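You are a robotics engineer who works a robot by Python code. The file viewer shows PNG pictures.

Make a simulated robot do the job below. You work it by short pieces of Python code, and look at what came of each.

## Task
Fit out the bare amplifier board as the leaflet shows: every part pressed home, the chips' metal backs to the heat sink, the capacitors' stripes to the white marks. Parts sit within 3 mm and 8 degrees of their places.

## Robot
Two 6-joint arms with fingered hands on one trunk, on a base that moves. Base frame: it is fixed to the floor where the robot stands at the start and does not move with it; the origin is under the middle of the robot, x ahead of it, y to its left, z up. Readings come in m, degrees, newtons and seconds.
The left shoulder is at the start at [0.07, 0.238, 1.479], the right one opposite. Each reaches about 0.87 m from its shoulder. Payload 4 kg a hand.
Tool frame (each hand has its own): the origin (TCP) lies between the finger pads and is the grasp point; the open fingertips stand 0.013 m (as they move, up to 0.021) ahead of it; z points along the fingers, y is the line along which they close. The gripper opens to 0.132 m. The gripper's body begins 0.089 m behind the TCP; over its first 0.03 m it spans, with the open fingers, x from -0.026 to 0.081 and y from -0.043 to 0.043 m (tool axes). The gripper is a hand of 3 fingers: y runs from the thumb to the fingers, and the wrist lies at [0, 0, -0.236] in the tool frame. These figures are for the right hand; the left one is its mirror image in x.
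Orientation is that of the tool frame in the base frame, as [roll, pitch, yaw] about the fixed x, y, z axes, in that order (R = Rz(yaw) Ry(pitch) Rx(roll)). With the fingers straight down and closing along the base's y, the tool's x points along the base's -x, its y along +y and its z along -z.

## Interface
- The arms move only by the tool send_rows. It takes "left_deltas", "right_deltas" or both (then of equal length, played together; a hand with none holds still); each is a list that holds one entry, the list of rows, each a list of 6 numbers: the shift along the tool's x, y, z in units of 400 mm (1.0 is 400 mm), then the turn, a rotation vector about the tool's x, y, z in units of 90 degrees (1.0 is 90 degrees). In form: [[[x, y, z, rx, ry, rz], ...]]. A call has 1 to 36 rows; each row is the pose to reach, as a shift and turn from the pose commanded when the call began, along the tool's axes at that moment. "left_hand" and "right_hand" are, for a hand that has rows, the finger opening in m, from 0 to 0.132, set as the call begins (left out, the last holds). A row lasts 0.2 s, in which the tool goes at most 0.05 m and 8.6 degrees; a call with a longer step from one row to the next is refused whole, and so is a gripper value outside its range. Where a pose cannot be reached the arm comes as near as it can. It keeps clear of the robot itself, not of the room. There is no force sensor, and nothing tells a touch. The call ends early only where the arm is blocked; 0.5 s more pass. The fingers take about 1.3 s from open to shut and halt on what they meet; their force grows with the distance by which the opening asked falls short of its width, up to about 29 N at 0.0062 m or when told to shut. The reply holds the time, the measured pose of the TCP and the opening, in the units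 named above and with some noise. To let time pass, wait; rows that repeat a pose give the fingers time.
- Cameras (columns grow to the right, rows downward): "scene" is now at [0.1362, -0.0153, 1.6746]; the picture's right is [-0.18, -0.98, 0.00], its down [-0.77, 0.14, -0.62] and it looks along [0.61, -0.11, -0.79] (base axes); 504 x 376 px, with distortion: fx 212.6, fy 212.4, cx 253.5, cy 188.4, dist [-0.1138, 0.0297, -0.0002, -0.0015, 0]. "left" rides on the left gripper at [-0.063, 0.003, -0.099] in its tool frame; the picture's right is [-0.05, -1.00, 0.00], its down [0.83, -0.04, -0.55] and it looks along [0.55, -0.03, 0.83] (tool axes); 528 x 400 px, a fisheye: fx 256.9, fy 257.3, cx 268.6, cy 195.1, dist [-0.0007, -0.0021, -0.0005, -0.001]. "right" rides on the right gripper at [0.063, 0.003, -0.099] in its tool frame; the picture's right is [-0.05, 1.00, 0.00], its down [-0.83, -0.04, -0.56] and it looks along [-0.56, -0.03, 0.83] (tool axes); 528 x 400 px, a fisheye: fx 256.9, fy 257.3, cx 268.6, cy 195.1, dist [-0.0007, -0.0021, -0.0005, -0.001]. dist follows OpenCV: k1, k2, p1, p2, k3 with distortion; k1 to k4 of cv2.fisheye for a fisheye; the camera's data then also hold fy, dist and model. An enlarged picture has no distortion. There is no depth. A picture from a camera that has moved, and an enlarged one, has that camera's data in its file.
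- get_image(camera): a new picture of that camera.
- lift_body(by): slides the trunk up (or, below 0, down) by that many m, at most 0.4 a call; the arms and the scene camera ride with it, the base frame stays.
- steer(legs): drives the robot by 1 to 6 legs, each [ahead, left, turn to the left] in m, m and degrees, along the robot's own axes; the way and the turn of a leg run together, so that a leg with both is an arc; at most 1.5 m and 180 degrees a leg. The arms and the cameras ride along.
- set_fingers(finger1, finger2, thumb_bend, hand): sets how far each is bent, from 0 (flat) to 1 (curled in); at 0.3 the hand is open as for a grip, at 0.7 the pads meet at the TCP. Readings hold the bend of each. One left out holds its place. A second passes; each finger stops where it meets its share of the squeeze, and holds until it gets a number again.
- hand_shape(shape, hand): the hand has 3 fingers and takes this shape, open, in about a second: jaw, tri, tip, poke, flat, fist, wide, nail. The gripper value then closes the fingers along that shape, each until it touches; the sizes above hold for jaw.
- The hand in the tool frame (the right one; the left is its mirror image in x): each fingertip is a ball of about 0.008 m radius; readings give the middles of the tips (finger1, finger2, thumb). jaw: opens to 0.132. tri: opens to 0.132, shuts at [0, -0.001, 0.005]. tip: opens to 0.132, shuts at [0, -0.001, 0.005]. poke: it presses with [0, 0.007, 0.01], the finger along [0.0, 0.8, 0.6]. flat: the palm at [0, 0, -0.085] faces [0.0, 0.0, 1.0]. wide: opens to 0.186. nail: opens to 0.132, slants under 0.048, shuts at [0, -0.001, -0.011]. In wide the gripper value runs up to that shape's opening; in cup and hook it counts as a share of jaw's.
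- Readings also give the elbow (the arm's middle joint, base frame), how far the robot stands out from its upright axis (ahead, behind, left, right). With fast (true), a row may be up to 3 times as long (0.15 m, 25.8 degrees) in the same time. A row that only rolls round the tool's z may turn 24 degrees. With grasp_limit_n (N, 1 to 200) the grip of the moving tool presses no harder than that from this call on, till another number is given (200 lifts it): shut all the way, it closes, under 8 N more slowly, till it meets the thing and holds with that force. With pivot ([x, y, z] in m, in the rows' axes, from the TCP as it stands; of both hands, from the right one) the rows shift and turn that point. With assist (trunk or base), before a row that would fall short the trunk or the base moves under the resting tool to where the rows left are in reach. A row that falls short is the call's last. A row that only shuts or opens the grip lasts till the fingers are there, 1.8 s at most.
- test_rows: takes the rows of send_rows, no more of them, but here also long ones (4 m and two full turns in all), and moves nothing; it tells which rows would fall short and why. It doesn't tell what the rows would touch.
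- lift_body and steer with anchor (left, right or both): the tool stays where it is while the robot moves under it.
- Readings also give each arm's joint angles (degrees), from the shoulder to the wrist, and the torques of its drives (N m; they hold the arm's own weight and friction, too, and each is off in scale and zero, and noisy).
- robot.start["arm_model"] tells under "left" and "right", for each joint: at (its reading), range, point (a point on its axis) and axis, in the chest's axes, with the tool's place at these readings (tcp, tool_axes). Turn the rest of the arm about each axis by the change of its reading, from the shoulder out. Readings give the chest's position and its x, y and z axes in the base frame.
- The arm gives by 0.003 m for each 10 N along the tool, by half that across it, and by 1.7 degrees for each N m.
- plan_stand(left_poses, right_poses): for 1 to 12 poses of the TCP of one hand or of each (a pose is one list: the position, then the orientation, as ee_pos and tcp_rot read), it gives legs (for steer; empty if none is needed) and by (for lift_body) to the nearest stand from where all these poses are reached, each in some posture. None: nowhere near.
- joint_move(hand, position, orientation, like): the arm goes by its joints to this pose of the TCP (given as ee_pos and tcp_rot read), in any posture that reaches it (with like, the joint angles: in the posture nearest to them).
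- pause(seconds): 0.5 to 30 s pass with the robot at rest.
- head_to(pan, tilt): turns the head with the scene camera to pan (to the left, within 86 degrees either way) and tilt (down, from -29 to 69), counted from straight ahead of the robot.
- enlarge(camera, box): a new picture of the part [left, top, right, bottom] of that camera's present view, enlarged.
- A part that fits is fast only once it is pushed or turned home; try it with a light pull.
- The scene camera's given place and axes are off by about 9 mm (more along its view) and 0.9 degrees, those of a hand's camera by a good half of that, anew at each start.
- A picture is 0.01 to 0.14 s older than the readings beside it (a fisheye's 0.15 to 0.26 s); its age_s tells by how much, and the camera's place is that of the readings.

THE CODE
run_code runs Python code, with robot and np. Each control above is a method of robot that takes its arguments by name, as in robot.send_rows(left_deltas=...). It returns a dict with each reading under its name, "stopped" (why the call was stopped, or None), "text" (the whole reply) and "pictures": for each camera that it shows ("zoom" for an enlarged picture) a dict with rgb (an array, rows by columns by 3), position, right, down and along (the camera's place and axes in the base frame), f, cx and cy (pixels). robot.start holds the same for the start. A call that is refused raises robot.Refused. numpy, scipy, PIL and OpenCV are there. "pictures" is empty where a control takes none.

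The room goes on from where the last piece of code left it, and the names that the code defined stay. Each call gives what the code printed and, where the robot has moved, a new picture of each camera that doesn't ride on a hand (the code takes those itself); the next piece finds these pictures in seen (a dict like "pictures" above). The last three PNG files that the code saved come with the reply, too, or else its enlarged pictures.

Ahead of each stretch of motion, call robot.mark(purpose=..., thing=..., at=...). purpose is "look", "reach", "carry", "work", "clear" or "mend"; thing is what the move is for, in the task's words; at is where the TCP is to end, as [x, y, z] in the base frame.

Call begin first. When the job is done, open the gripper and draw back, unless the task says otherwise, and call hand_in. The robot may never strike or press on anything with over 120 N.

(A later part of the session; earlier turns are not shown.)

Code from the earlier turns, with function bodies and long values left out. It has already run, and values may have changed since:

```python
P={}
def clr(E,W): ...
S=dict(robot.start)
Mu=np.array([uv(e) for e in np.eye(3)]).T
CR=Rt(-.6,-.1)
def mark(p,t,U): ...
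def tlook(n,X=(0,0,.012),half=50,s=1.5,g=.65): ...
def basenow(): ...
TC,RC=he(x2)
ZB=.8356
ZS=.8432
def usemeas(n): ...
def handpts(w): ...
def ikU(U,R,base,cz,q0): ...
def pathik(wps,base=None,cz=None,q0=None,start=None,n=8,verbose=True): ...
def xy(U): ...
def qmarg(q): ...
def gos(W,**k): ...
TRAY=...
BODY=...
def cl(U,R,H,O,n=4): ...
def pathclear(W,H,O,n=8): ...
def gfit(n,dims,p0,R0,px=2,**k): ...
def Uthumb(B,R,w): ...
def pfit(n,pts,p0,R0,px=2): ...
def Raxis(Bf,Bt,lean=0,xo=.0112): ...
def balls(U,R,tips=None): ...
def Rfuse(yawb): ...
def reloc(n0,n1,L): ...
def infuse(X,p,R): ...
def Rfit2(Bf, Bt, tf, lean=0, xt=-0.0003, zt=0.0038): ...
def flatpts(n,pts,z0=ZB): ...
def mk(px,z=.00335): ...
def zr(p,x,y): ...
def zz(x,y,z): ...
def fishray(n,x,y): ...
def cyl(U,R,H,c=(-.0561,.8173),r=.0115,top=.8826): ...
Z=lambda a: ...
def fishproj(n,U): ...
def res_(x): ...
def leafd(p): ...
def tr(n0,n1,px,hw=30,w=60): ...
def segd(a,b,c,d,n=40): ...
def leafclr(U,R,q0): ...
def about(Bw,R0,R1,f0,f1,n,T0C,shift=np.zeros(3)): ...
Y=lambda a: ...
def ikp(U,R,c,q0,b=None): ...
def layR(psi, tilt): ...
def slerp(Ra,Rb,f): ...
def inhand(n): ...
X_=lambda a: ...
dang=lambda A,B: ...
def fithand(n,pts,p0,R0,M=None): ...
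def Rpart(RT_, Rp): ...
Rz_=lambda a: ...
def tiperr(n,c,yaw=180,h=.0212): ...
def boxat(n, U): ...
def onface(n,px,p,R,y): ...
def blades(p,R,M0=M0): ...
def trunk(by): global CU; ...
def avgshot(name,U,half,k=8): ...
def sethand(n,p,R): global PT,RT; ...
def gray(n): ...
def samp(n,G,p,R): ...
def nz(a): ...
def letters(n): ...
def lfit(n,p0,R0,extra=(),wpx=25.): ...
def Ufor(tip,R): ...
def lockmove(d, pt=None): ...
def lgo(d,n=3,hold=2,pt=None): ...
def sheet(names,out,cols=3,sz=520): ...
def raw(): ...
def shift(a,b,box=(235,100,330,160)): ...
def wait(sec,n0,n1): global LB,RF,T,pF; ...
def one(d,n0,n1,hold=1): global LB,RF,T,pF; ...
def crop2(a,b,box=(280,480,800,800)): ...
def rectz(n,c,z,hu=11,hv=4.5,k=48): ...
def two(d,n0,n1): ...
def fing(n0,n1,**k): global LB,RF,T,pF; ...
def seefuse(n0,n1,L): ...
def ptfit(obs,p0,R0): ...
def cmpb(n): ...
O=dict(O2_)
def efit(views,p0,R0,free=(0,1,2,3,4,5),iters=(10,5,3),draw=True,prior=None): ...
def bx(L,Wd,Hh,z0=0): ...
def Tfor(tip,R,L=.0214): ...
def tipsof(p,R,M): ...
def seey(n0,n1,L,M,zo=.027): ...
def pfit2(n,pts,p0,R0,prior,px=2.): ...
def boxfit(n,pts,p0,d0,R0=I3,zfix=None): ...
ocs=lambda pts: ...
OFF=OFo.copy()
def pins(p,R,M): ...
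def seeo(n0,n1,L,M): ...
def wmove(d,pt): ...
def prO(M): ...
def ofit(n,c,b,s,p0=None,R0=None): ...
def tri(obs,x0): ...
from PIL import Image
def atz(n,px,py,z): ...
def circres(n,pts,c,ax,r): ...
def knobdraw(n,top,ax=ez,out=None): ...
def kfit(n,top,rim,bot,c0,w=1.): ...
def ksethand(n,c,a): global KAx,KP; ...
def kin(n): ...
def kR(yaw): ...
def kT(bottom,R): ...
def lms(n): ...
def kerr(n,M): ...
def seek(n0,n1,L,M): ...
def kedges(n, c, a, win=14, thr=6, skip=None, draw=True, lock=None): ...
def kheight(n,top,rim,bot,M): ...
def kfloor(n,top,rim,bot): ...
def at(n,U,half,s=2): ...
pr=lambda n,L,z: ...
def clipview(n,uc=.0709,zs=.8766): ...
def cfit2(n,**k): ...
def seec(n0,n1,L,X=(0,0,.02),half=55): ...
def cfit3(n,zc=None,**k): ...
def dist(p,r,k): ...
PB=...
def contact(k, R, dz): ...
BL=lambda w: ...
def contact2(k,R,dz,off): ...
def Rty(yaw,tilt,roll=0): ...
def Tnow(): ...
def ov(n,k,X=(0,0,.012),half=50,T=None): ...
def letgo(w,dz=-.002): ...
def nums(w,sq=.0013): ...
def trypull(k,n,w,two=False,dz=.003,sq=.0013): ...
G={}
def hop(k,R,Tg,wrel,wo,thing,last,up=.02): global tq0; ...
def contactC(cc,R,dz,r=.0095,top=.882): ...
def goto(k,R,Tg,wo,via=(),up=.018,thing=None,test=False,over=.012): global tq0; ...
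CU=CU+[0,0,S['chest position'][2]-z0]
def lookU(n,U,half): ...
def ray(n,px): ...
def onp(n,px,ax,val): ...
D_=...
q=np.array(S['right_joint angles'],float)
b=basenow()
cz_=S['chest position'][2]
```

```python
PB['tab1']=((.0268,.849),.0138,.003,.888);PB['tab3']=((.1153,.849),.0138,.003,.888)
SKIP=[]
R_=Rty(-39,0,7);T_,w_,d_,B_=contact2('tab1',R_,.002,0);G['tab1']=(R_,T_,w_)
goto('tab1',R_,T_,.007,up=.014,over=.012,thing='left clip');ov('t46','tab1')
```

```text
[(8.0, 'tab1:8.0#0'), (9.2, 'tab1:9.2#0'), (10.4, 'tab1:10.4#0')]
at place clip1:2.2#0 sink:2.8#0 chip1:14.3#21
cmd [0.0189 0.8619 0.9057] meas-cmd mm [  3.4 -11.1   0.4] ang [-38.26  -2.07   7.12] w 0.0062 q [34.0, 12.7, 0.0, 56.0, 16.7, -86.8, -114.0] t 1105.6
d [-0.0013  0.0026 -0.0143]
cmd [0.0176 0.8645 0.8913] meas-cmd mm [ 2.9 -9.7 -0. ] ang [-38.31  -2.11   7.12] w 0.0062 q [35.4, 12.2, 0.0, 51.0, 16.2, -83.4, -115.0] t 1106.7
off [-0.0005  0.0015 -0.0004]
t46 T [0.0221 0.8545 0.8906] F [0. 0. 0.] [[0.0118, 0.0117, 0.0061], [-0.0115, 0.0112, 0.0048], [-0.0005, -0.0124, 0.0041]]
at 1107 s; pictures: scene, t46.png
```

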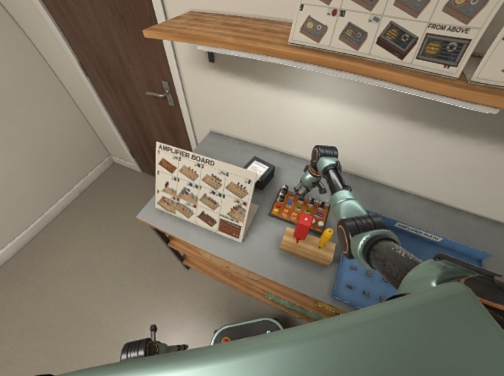

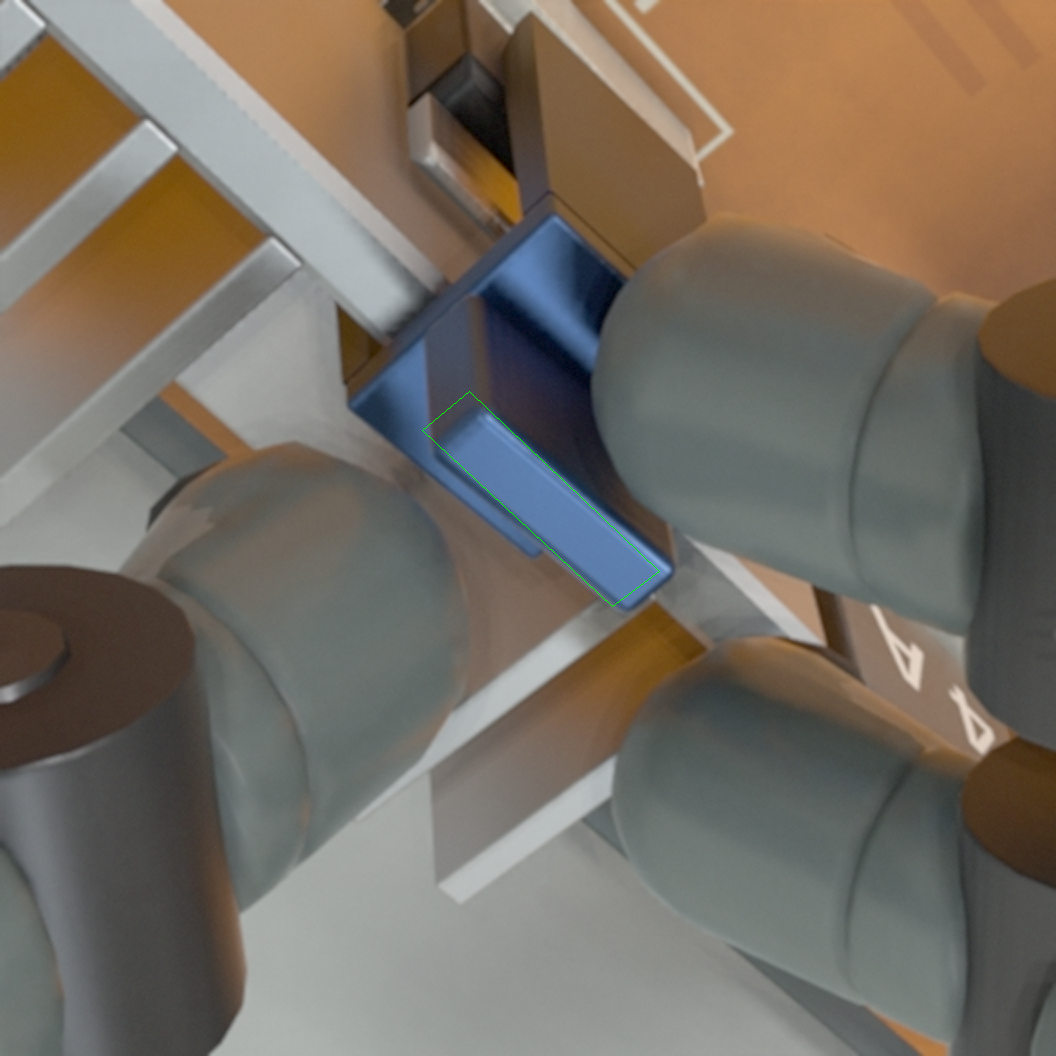

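```python
gos([(CU+[0,-.0015,-.0005],CR)],n=1,hold=1);tq0=np.array(S['right_joint torques'])
trypull('tab1','t47',w_,two=True,dz=.0035,sq=.002)
```

```text
cmd [0.0176 0.863  0.8908] meas-cmd mm [ 2.3 -9.6 -0.2] ang [-38.3   -2.05   7.2 ] w 0.0062 q [35.1, 12.2, 0.0, 51.5, 16.3, -83.5, -114.9] t 1107.3
tips [[0.0125, 0.0069, 0.0043], [-0.0115, 0.0112, 0.0048], [0.0008, -0.0079, 0.0028]] [0.7, 0.68, 0.7] w 0.0046 t 1108.4
t47a T [0.0219 0.853  0.89  ] F [ 0.4  0.6 -0.5] [[0.012, 0.0075, 0.0052], [-0.0115, 0.0112, 0.0048], [0.0, -0.0085, 0.0043]]
cmd [0.0176 0.863  0.8943] meas-cmd mm [ 2.3 -9.3 -0.3] ang [-38.34  -2.07   7.12] w 0.0034 q [34.9, 12.3, 0.0, 52.4, 16.3, -84.2, -114.7] t 1110.1
t47b T [0.0216 0.8533 0.8933] F [-0.1  2.1  0.9] [[0.0118, 0.0069, 0.0044], [-0.0115, 0.0112, 0.0048], [-0.0001, -0.0065, 0.0029]]
rose [-0.3506  0.3246  3.3501]
at 1110 s; pictures: scene, t47a.png, t47b.png
```

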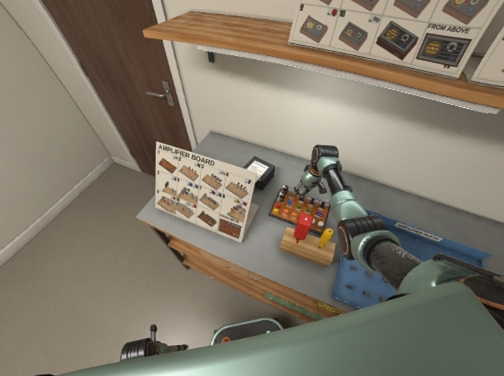

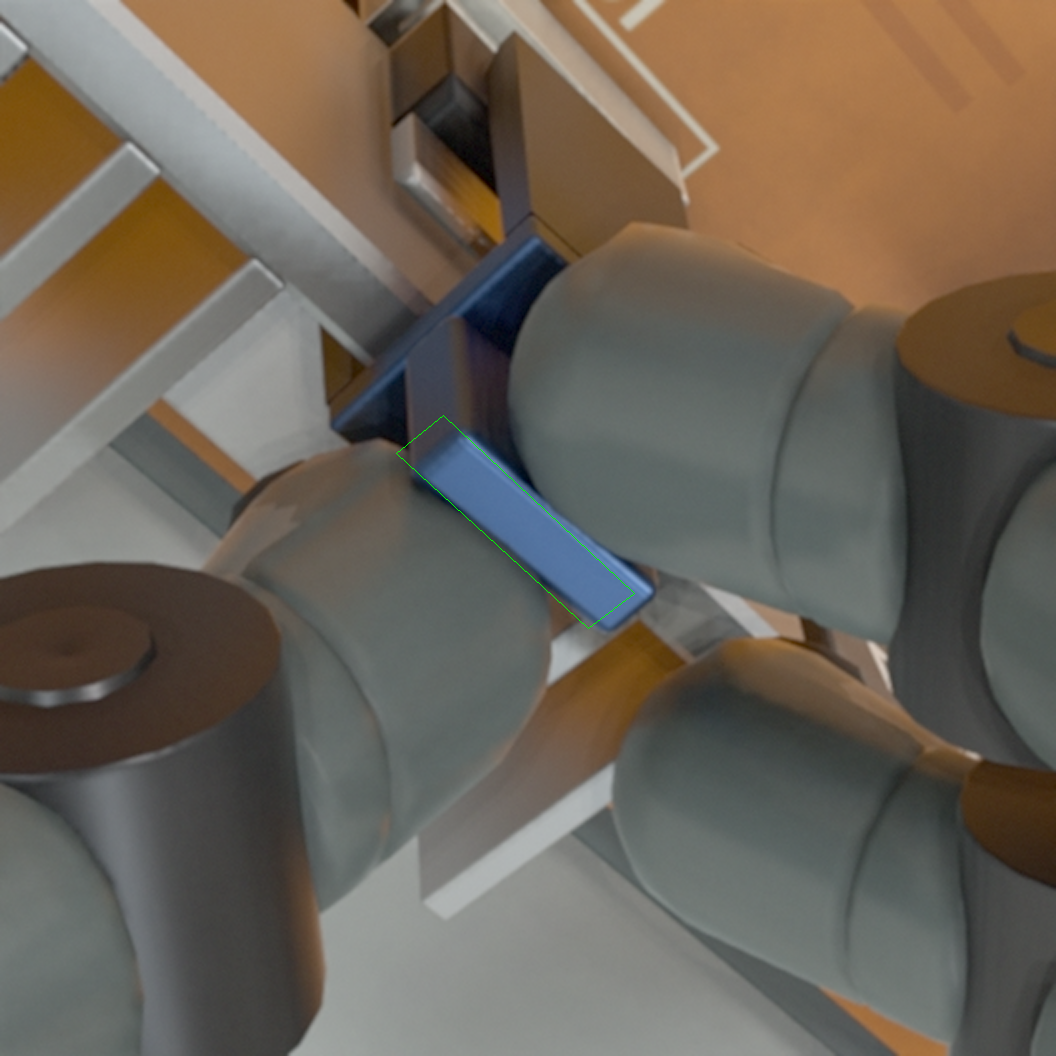

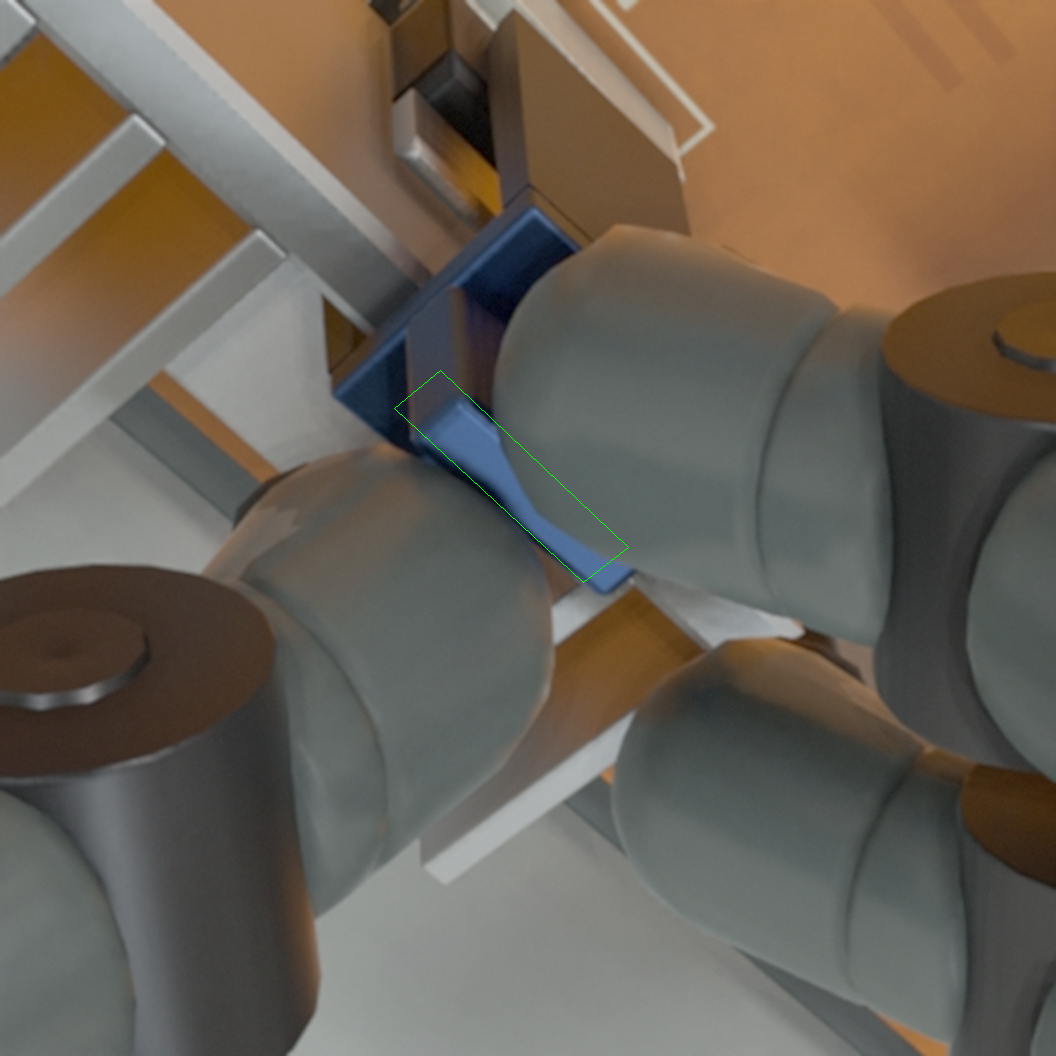

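```python
SKIP=['tab1']
R_=Rty(-39,0,7);T_,w_,d_,B_=contact2('tab3',R_,.0025,0);G['tab3']=(R_,T_,w_)
mark('clear','left clip',Tnow()+[0,0,.018])
gos([(CU+[0,0,.001],CR)],n=1,grip=.007,hold=0)
goto('tab3',R_,T_,.007,via=[(CU+[0,0,.018],CR)],up=.014,over=.010,thing='right clip');ov('t48','tab3')
```

```text
cmd [0.0176 0.863  0.8953] meas-cmd mm [ 3.1 -8.5 -0.2] ang [-38.31  -2.09   7.16] w 0.0045 q [35.2, 12.3, 0.0, 52.2, 16.3, -84.3, -114.7] t 1110.8
[(7.6, 'clip1:7.6#21'), (7.7, 'tab3:7.7#0'), (8.6, 'tab3:8.6#0')]
at place clip3:1.8#0 sink:2.3#0 tab2:7.0#44
cmd [0.1063 0.8619 0.9054] meas-cmd mm [ 2.3 -6.2 -1.1] ang [-38.27  -2.09   7.11] w 0.0074 q [25.9, 22.8, 0.0, 64.3, 26.8, -88.4, -116.4] t 1112.8
d [ 0.0008 -0.0023 -0.0131]
cmd [0.1071 0.8596 0.8923] meas-cmd mm [ 1.4 -6.9 -1.7] ang [-38.3   -2.08   7.15] w 0.0074 q [25.4, 22.2, 0.0, 62.8, 26.3, -86.5, -116.9] t 1113.8
off [-0.0009 -0.0007 -0.0006]
t48 T [0.1102 0.8523 0.89  ] F [0. 0. 0.] [[0.0126, 0.011, 0.0047], [-0.0124, 0.0113, 0.0047], [0.0003, -0.0124, 0.0037]]
at 1114 s; pictures: scene, t48.png
```

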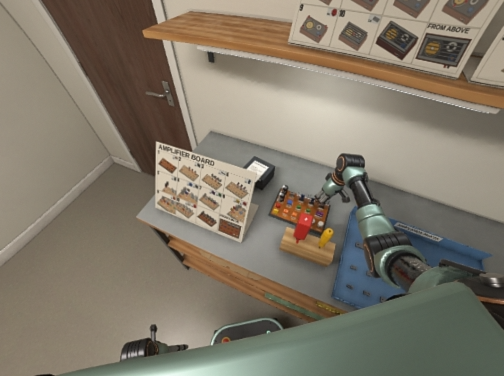

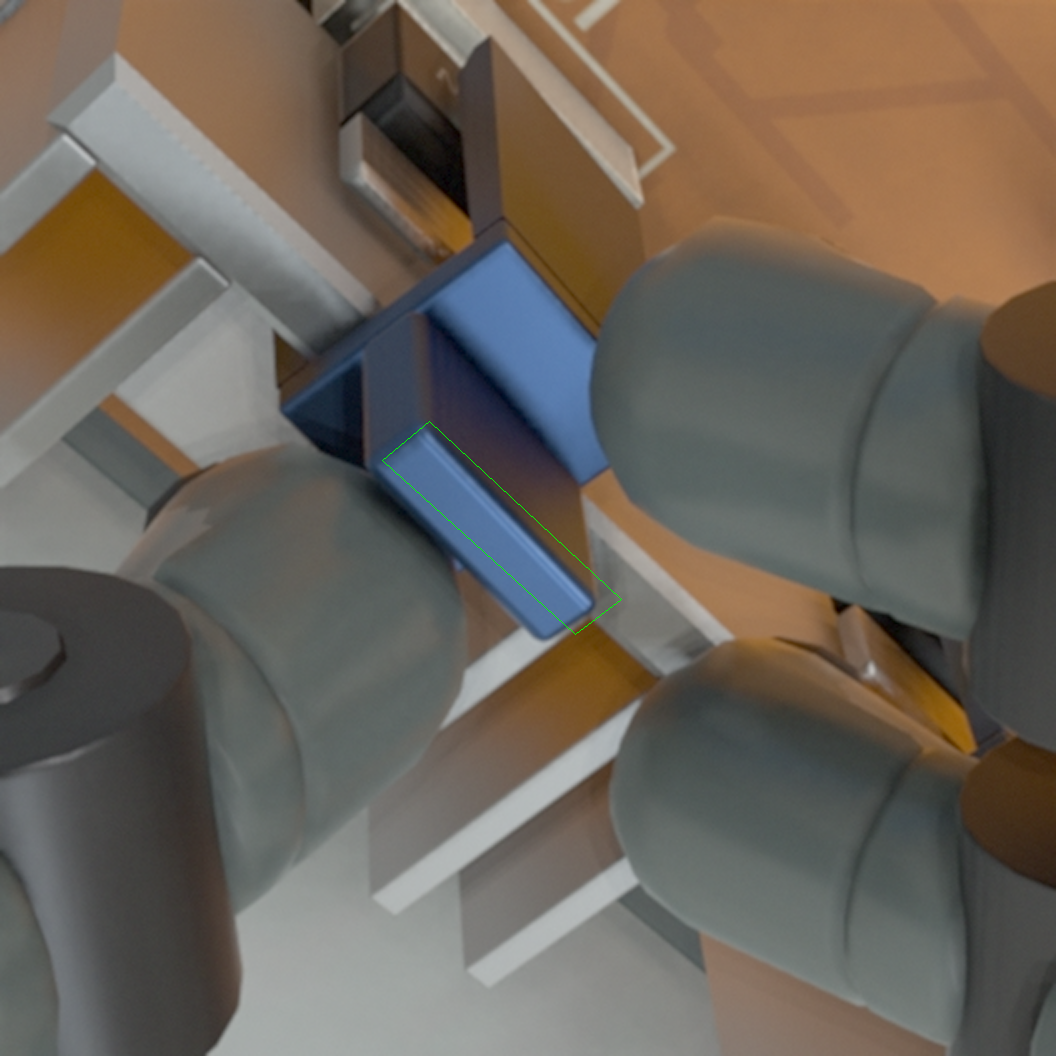

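```python
gos([(CU+[.0008,.002,0],CR)],n=1,hold=1);tq0=np.array(S['right_joint torques'])
trypull('tab3','t49',w_,two=True,dz=.0035,sq=.002)
```

```text
cmd [0.1079 0.8616 0.8923] meas-cmd mm [ 2.  -7.1 -1.8] ang [-38.27  -2.09   7.19] w 0.0074 q [25.7, 22.3, 0.0, 62.3, 26.4, -86.3, -117.2] t 1114.3
tips [[0.0113, 0.0072, 0.0048], [-0.0124, 0.0113, 0.0047], [0.0001, -0.0076, 0.0046]] [0.71, 0.68, 0.7] w 0.0036 t 1115.6
t49a T [0.1115 0.8538 0.8896] F [0.1 0.3 0.4] [[0.0113, 0.0072, 0.0048], [-0.0124, 0.0113, 0.0047], [0.0001, -0.0068, 0.0029]]
cmd [0.1079 0.8616 0.8958] meas-cmd mm [ 2.6 -7.6 -0.3] ang [-38.29  -2.06   7.19] w 0.0024 q [25.4, 22.5, 0.0, 63.5, 26.6, -87.1, -116.7] t 1116.9
t49b T [0.1122 0.8536 0.8948] F [ 0.   0.2 -0.5] [[0.012, 0.005, 0.0035], [-0.0124, 0.0113, 0.0047], [0.0001, -0.0068, 0.0029]]
rose [ 0.6306 -0.2343  5.2588]
at 1117 s; pictures: scene, t49a.png, t49b.png
```

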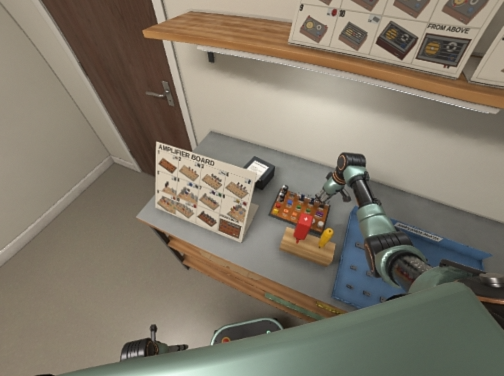

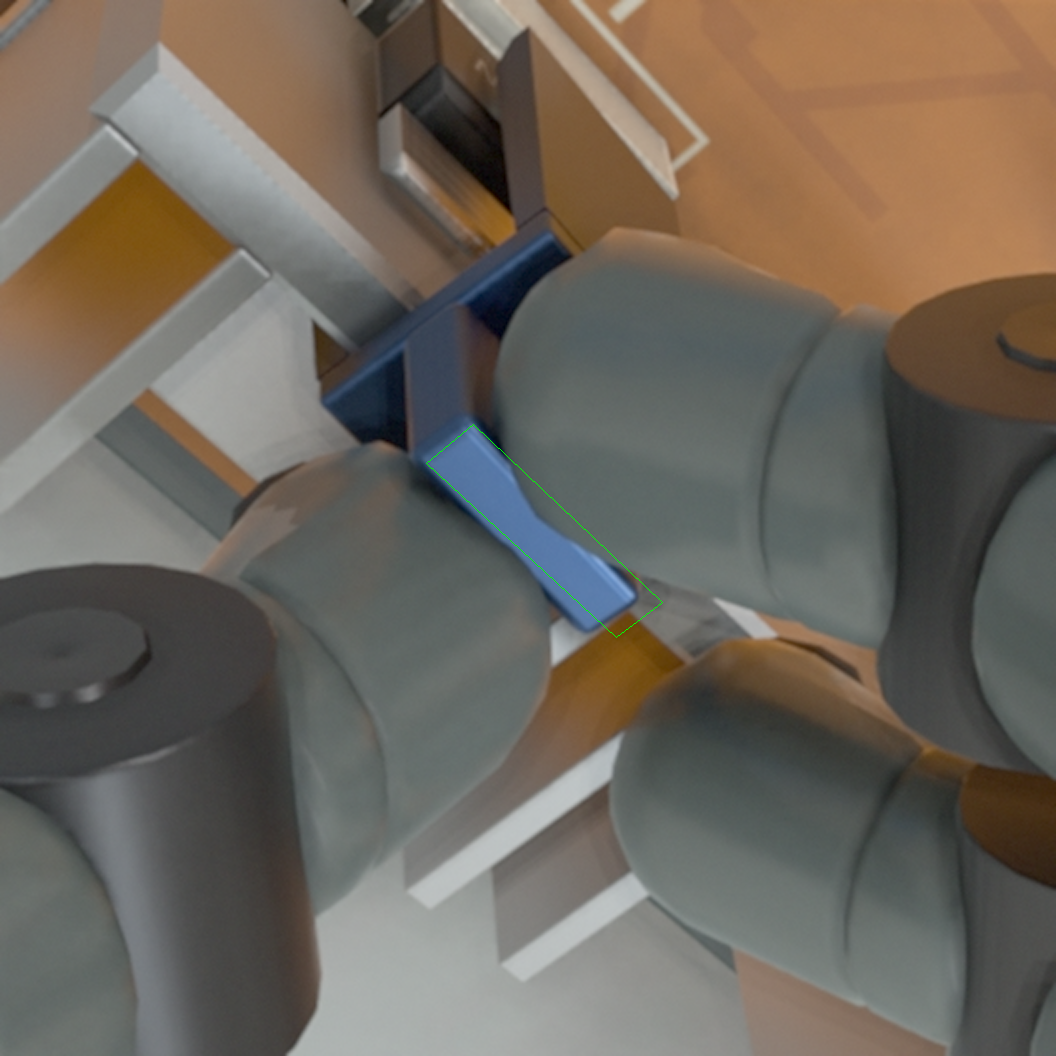

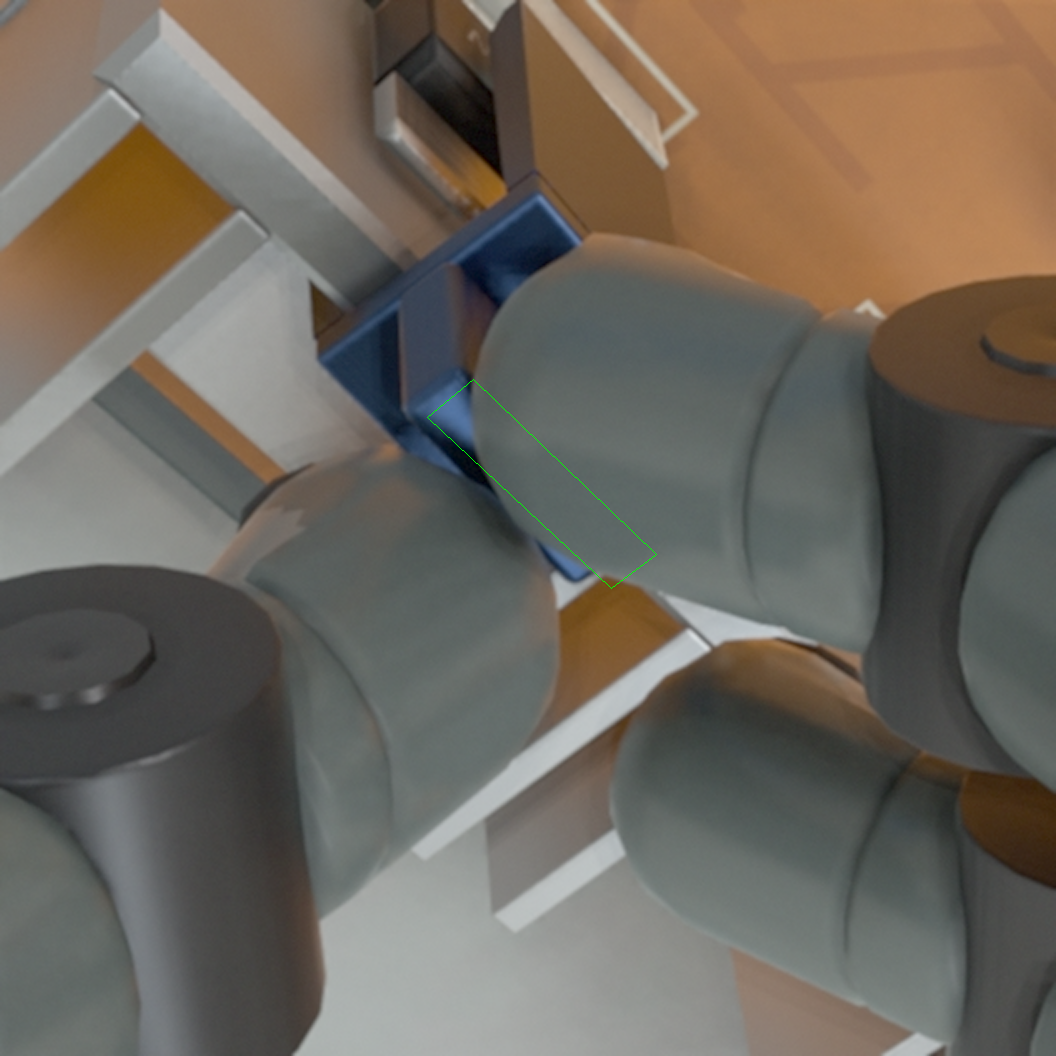

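```python
Rb=Rty(-39,0,0)
W=[(CU+[0,0,.035],CR),(np.array([.20,.84,.975]),Rb),(np.array([.34,.77,1.0]),Rb)]
pathik(W,n=6)
off=Tnow()-CU;sv=OFF.copy();OFF[:]=off;print(pathclear([(np.array(a)+off,b) for a,b in W],np.vstack([handpts(.01),BODY]),{a:b for a,b in O.items() if a not in('tab3','clip3')}));OFF[:]=sv
for a,b in W: print(cl(a+off,b,np.vstack([handpts(.11),BODY]),O,3))
print(TRAY)
```

```text
at [0.108 0.862 0.931] q [  28.   24.    0.   66.   27.  -92. -115.] err 0.0 clr 0.11 elbow [0.263 0.571 1.163]
 at [0.2   0.84  0.975] q [  18.   36.    0.   82.   35. -102. -111.] err 0.0 clr 0.166 elbow [0.343 0.56  1.171]
 at [0.34 0.77 1.  ] q [-31.  90.   0.  98.  85. -62. -97.] err 10.2 clr 0.252 elbow [0.5   0.567 1.394]
 min [ -31.   22.    0.   60.   26. -102. -117.] max [ 28.  90.   0.  99.  85. -62. -97.] maxstep 14.0 err 10.2 clr 0.098
[(10.8, 'sink:10.8#0'), (13.2, 'tab2:13.2#42'), (16.1, 'tab2:16.1#42')]
sink:45.3#0 tab2:48.0#42 clip2:53.9#42
yel:86.3#27 tab3:96.7#42 TONE:97.9#42
yel:119.8#48 wood:138.2#42 red:190.1#48
{'floor': ((0.25, 0.5, 0.8), (0.8, 0.9, 0.8245)), 'wall': ((0.25, 0.512, 0.8), (0.8, 0.5185, 0.836)), 'wood': ((0.008, 0.608, 0.8), (0.2, 0.684, 0.89)), 'lwall': ((0.255, 0.51, 0.8), (0.265, 0.89, 0.838)), 'h0': ((0.2885, 0.567, 0.8), (0.3115, 0.577, 0.8318)), 'h1': ((0.347, 0.5665, 0.8), (0.372, 0.5774999999999999, 0.8318)), 'h2': ((0.4095, 0.563, 0.8), (0.4335, 0.581, 0.8318)), 'h3': ((0.4715, 0.567, 0.8), (0.4945, 0.577, 0.8318)), 'h4': ((0.535, 0.56285, 0.8), (0.559, 0.5811499999999999, 0.8318)), 'h5': ((0.597, 0.563, 0.8), (0.621, 0.581, 0.8318)), 'h6': ((0.6595000000000001, 0.567, 0.8), (0.6825, 0.577, 0.8318)), 'hgA': ((0.2889, 0.6398, 0.8), (0.3099, 0.6518, 0.8318)), 'hoA': ((0.3497, 0.6373000000000001, 0.8), (0.37170000000000003, 0.6543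, 0.8318)), 'hf3': ((0.41059999999999997, 0.6405500000000001, 0.8), (0.4336, 0.65105, 0.8318)), 'hgB': ((0.4734, 0.6398, 0.8), (0.4944, 0.6518, 0.8318)), 'hoB': ((0.5367999999999999, 0.6373000000000001, 0.8), (0.5588, 0.6543, 0.8318)), 'hf1': ((0.5981000000000001, 0.6405500000000001, 0.8), (0.6211, 0.65105, 0.8318)), 'htone': ((0.6543, 0.6408, 0.8), (0.6883, 0.6508, 0.8318)), 'back': ((0.25, 0.885, 0.8), (0.8, 0.9, 0.855))}
at 1117 s; pictures: none, as the robot has not moved
```

```python
q=pathik([(CU+[0,0,.035],CR)],n=2,verbose=False);b=basenow();cz_=S['chest position'][2]
for U_ in([.24,.82,1.0],[.27,.81,1.01],[.28,.78,1.02],[.25,.80,1.03]):
  for a in[(-39,0,0),(-39,15,-10),(-39,20,-20),(-50,25,-20)]:
    q_,e,E,W_=ikU(np.array(U_),Rty(*a),b,cz_,q);print(U_,a,q_.round(0),round(e,1),round(qmarg(q_),1),round(clr(E,W_),3),cl(np.array(U_),Rty(*a),np.vstack([handpts(.11),BODY]),O,2))
```

```text
[0.24, 0.82, 1.0] (-39, 0, 0) [  10.   47.    0.   91.   47. -101. -105.] 0.0 14.3 0.219 yel:82.0#27 red:123.6#48
[0.24, 0.82, 1.0] (-39, 15, -10) [   3.   42.    0.  104.   26.  -99. -101.] 0.0 16.2 0.174 yel:72.6#34 wood:109.5#27
[0.24, 0.82, 1.0] (-39, 20, -20) [   4.   32.    0.  105.    5. -103. -109.] 0.0 11.9 0.142 yel:70.5#34 wood:100.1#27
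[0.24, 0.82, 1.0] (-50, 25, -20) [  1.  32.   0. 108.   2. -99. -97.] 0.0 16.1 0.134 yel:72.8#34 wood:101.2#27
[0.27, 0.81, 1.01] (-39, 0, 0) [   3.   56.    0.   94.   56.  -96. -103.] 0.0 19.4 0.239 yel:90.1#27 wood:132.6#21
[0.27, 0.81, 1.01] (-39, 15, -10) [ -4.  53.   0. 108.  36. -94. -95.] 0.0 21.1 0.196 yel:82.0#34 wood:116.9#27
[0.27, 0.81, 1.01] (-39, 20, -20) [  -1.   42.    0.  109.   14. -102. -103.] 0.0 13.0 0.162 yel:79.1#55 wood:108.2#27
[0.27, 0.81, 1.01] (-50, 25, -20) [ -5.  42.   0. 113.  11. -98. -90.] 0.0 17.3 0.155 yel:77.6#34 wood:105.2#27
[0.28, 0.78, 1.02] (-39, 0, 0) [ -8.  68.   0. 102.  67. -87. -95.] 0.0 28.5 0.245 yel:74.4#48 wood:132.4#42
[0.28, 0.78, 1.02] (-39, 15, -10) [-14.  65.   0. 115.  44. -88. -84.] 0.0 27.0 0.201 yel:67.0#55 wood:117.7#44
[0.28, 0.78, 1.02] (-39, 20, -20) [  -8.   48.    0.  117.   20. -103.  -95.] 0.0 12.5 0.172 yel:62.1#55 wood:106.4#48
[0.28, 0.78, 1.02] (-50, 25, -20) [-12.  49.   0. 120.  17. -98. -82.] 0.0 16.7 0.164 yel:62.7#55 wood:102.7#27
[0.25, 0.8, 1.03] (-39, 0, 0) [   5.   55.    0.   99.   56. -100.  -99.] 0.0 15.3 0.242 yel:73.1#27 red:117.7#48
[0.25, 0.8, 1.03] (-39, 15, -10) [  -1.   51.    0.  111.   34. -100.  -94.] 0.0 15.0 0.203 yel:66.2#32 red:109.1#55
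[0.25, 0.8, 1.03] (-39, 20, -20) [   1.   38.    0.  113.   11. -108. -105.] 0.0 7.1 0.169 yel:60.5#34 red:107.1#55
[0.25, 0.8, 1.03] (-50, 25, -20) [  -3.   39.    0.  116.    8. -104.  -92.] 0.0 11.3 0.161 yel:58.7#34 red:106.0#55
at 1117 s; pictures: none, as the robot has not moved
```

```python
Ue=np.array([.27,.81,1.01]);Re=Rty(-39,10,-5)
mark('clear','right clip',Ue)
gos([(CU+[0,0,.001],CR),(CU+[0,0,.03],CR)],n=2,grip=.008,hold=0)
gos([(CU+[.012,0,.022],CR),(Ue-off,Re)],step=.03,blend=.015,grip=.10,hold=1)
print(S['stopped'],Tnow())
r=robot.enlarge(camera='scene',box=[262,174,342,244]);Image.fromarray(r['pictures']['zoom']['rgb']).resize((1120,980),Image.LANCZOS).save('fin1.png')
tlook('fin2',X=(Mu@CR).T@(np.array([.04,.81,.85])-Tnow()),half=110,s=2.5)
```

```text
cmd [0.1079 0.8616 0.9258] meas-cmd mm [ 2.5 -9.3  0.4] ang [-38.33  -2.05   7.12] w 0.0077 q [25.1, 23.9, 0.0, 69.1, 27.9, -92.1, -114.7] t 1117.7
cmd [0.2658 0.818  1.011 ] meas-cmd mm [ 4.  -4.5 -2.4] ang [-37.77  11.7   -0.95] w 0.0983 q [-3.7, 57.7, 0.0, 104.0, 46.8, -89.8, -95.7] t 1119.9
None [0.2714 0.8132 1.0079]
at 1120 s; pictures: scene, fin1.png, fin2.png
```

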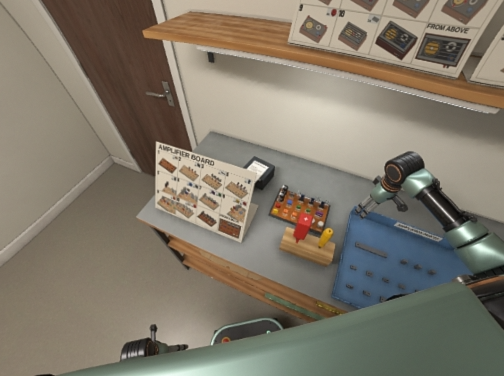

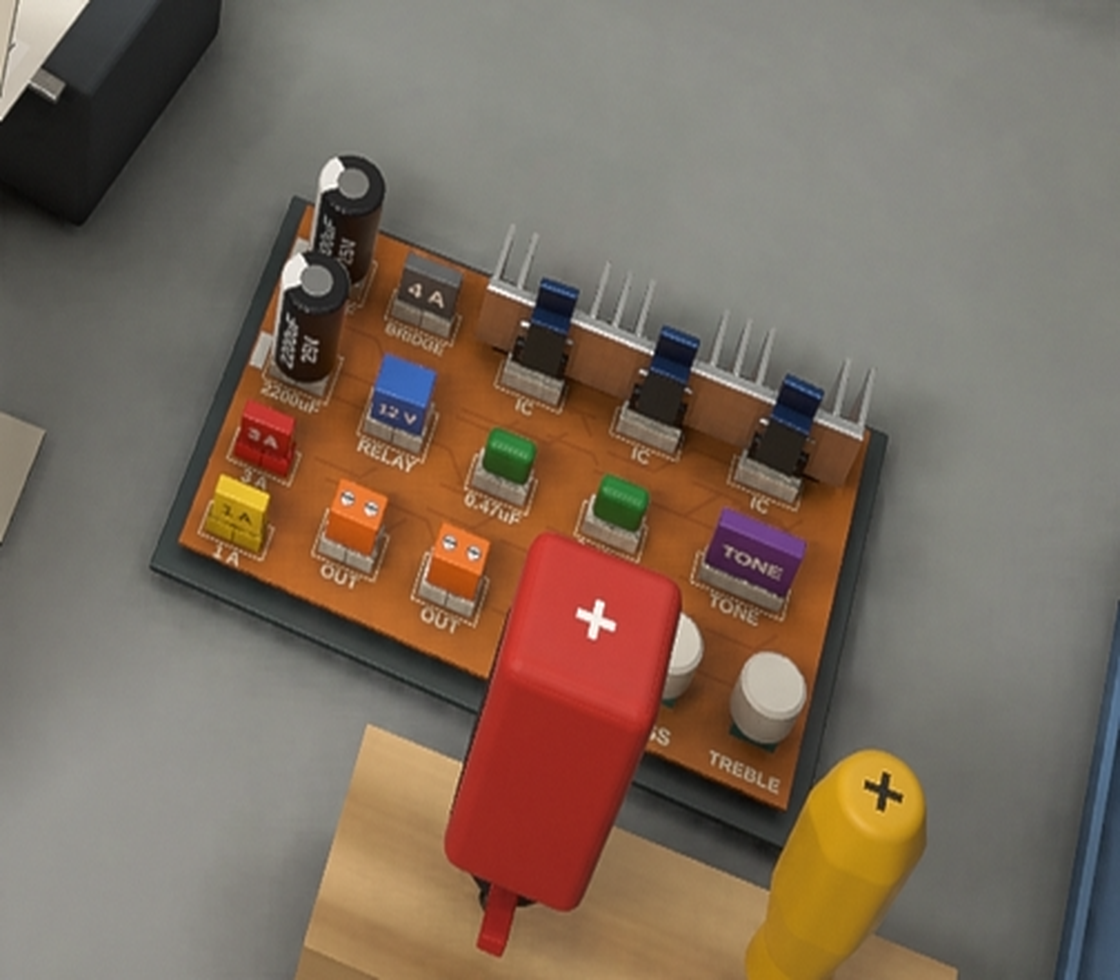

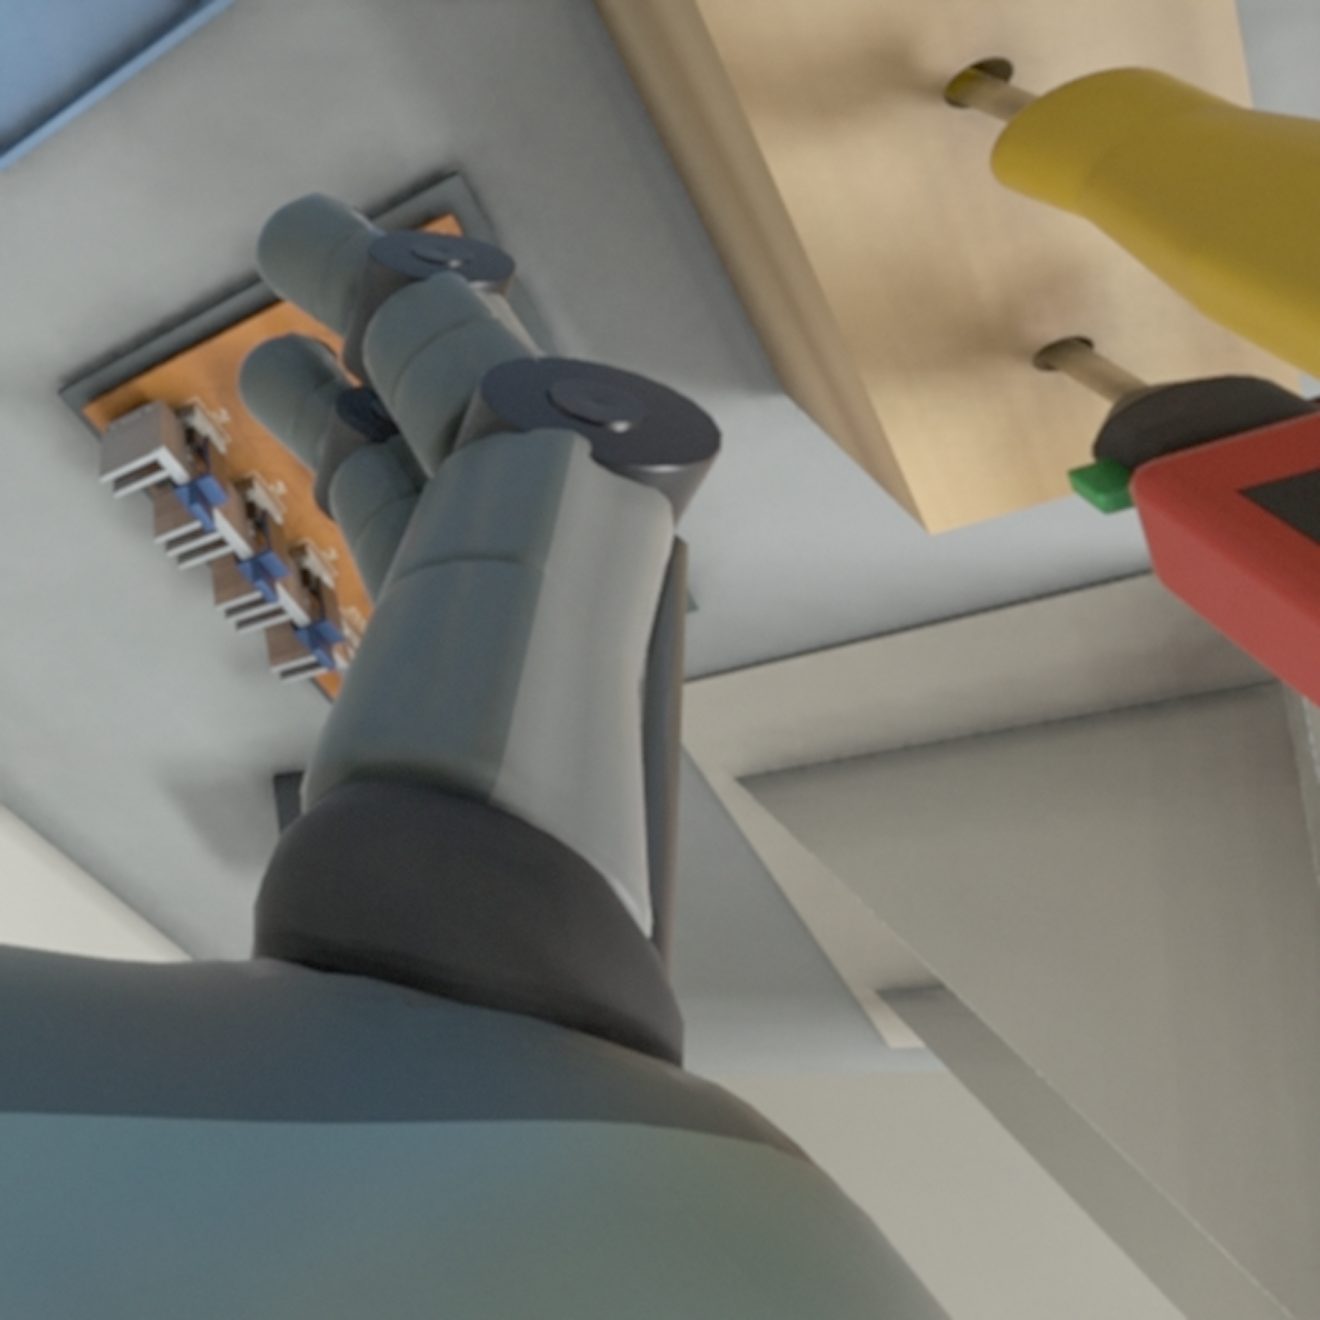

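```python
for n,bx in(('fin3',[148,138,260,245]),('fin4',[212,202,254,242]),('fin5',[325,195,500,325])):
    r=robot.enlarge(camera='scene',box=bx);a=Image.fromarray(r['pictures']['zoom']['rgb']);a.resize((1000,int(1000*a.size[1]/a.size[0])),Image.LANCZOS).save(n+'.png')
```

```text
at 1120 s; pictures: fin3.png, fin4.png, fin5.png
```

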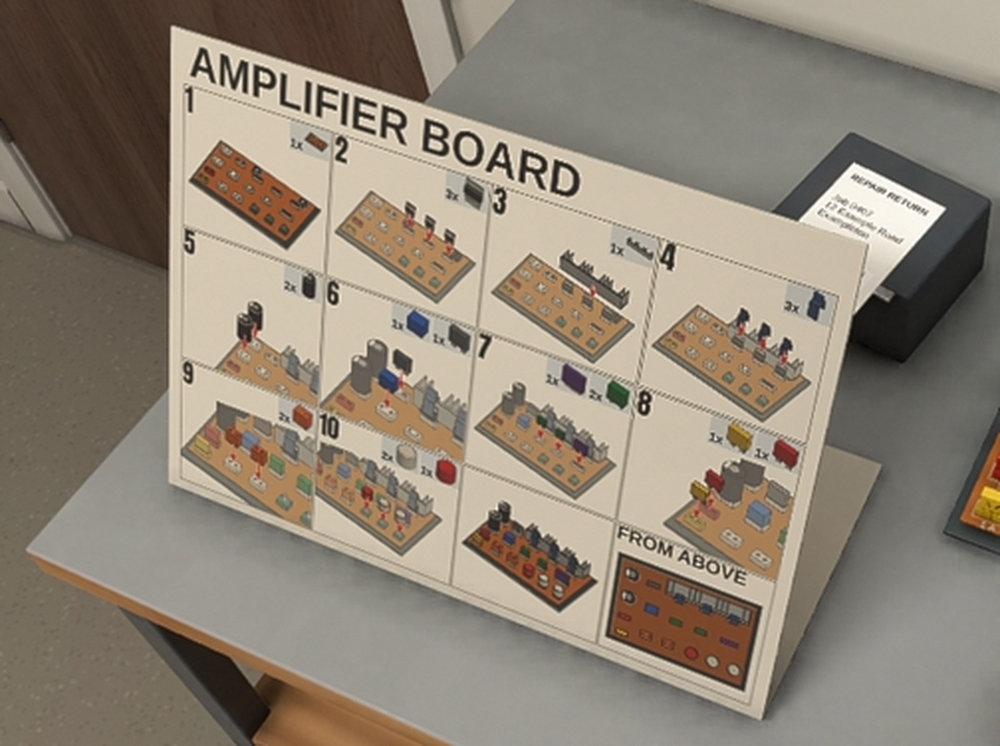

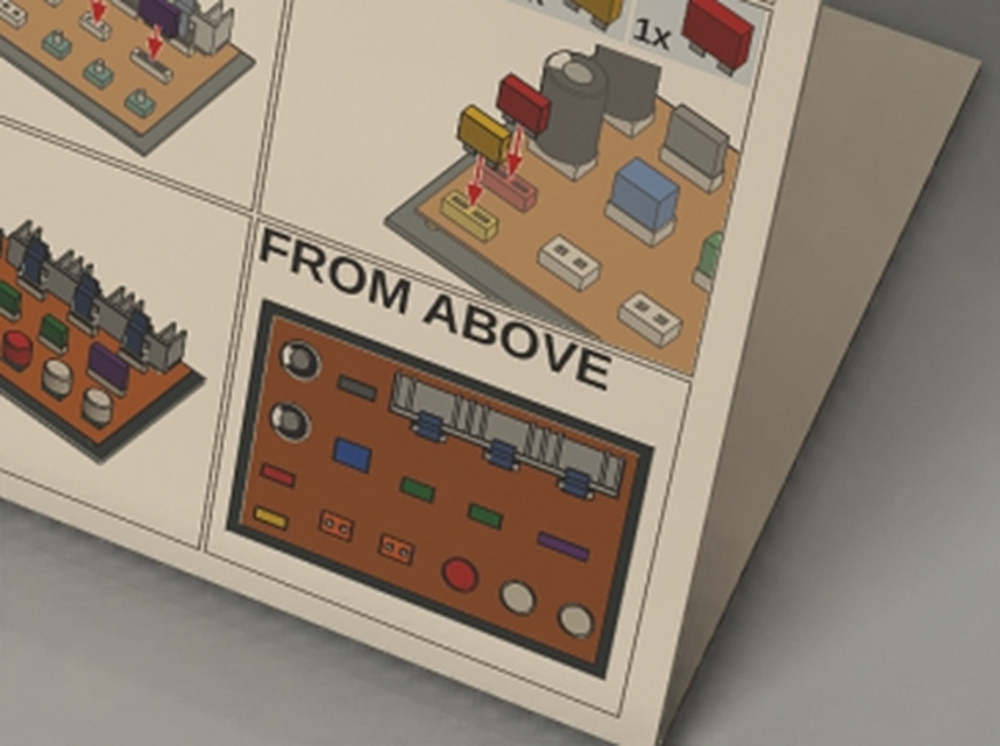

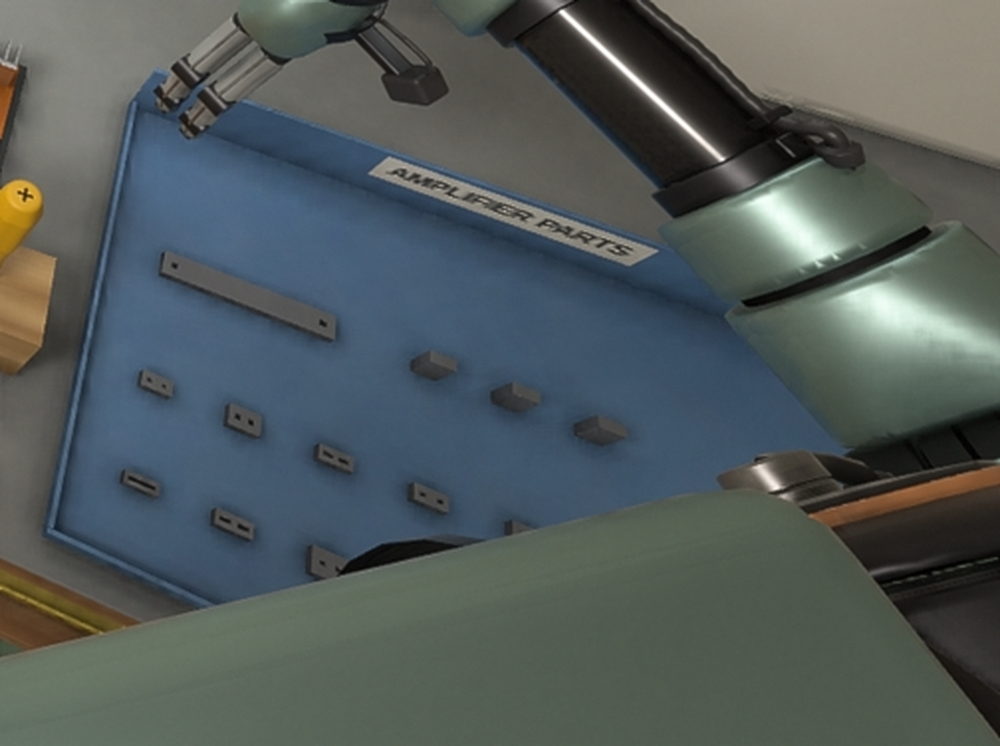

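Request:
hand_in()

```text
Handed in.
```

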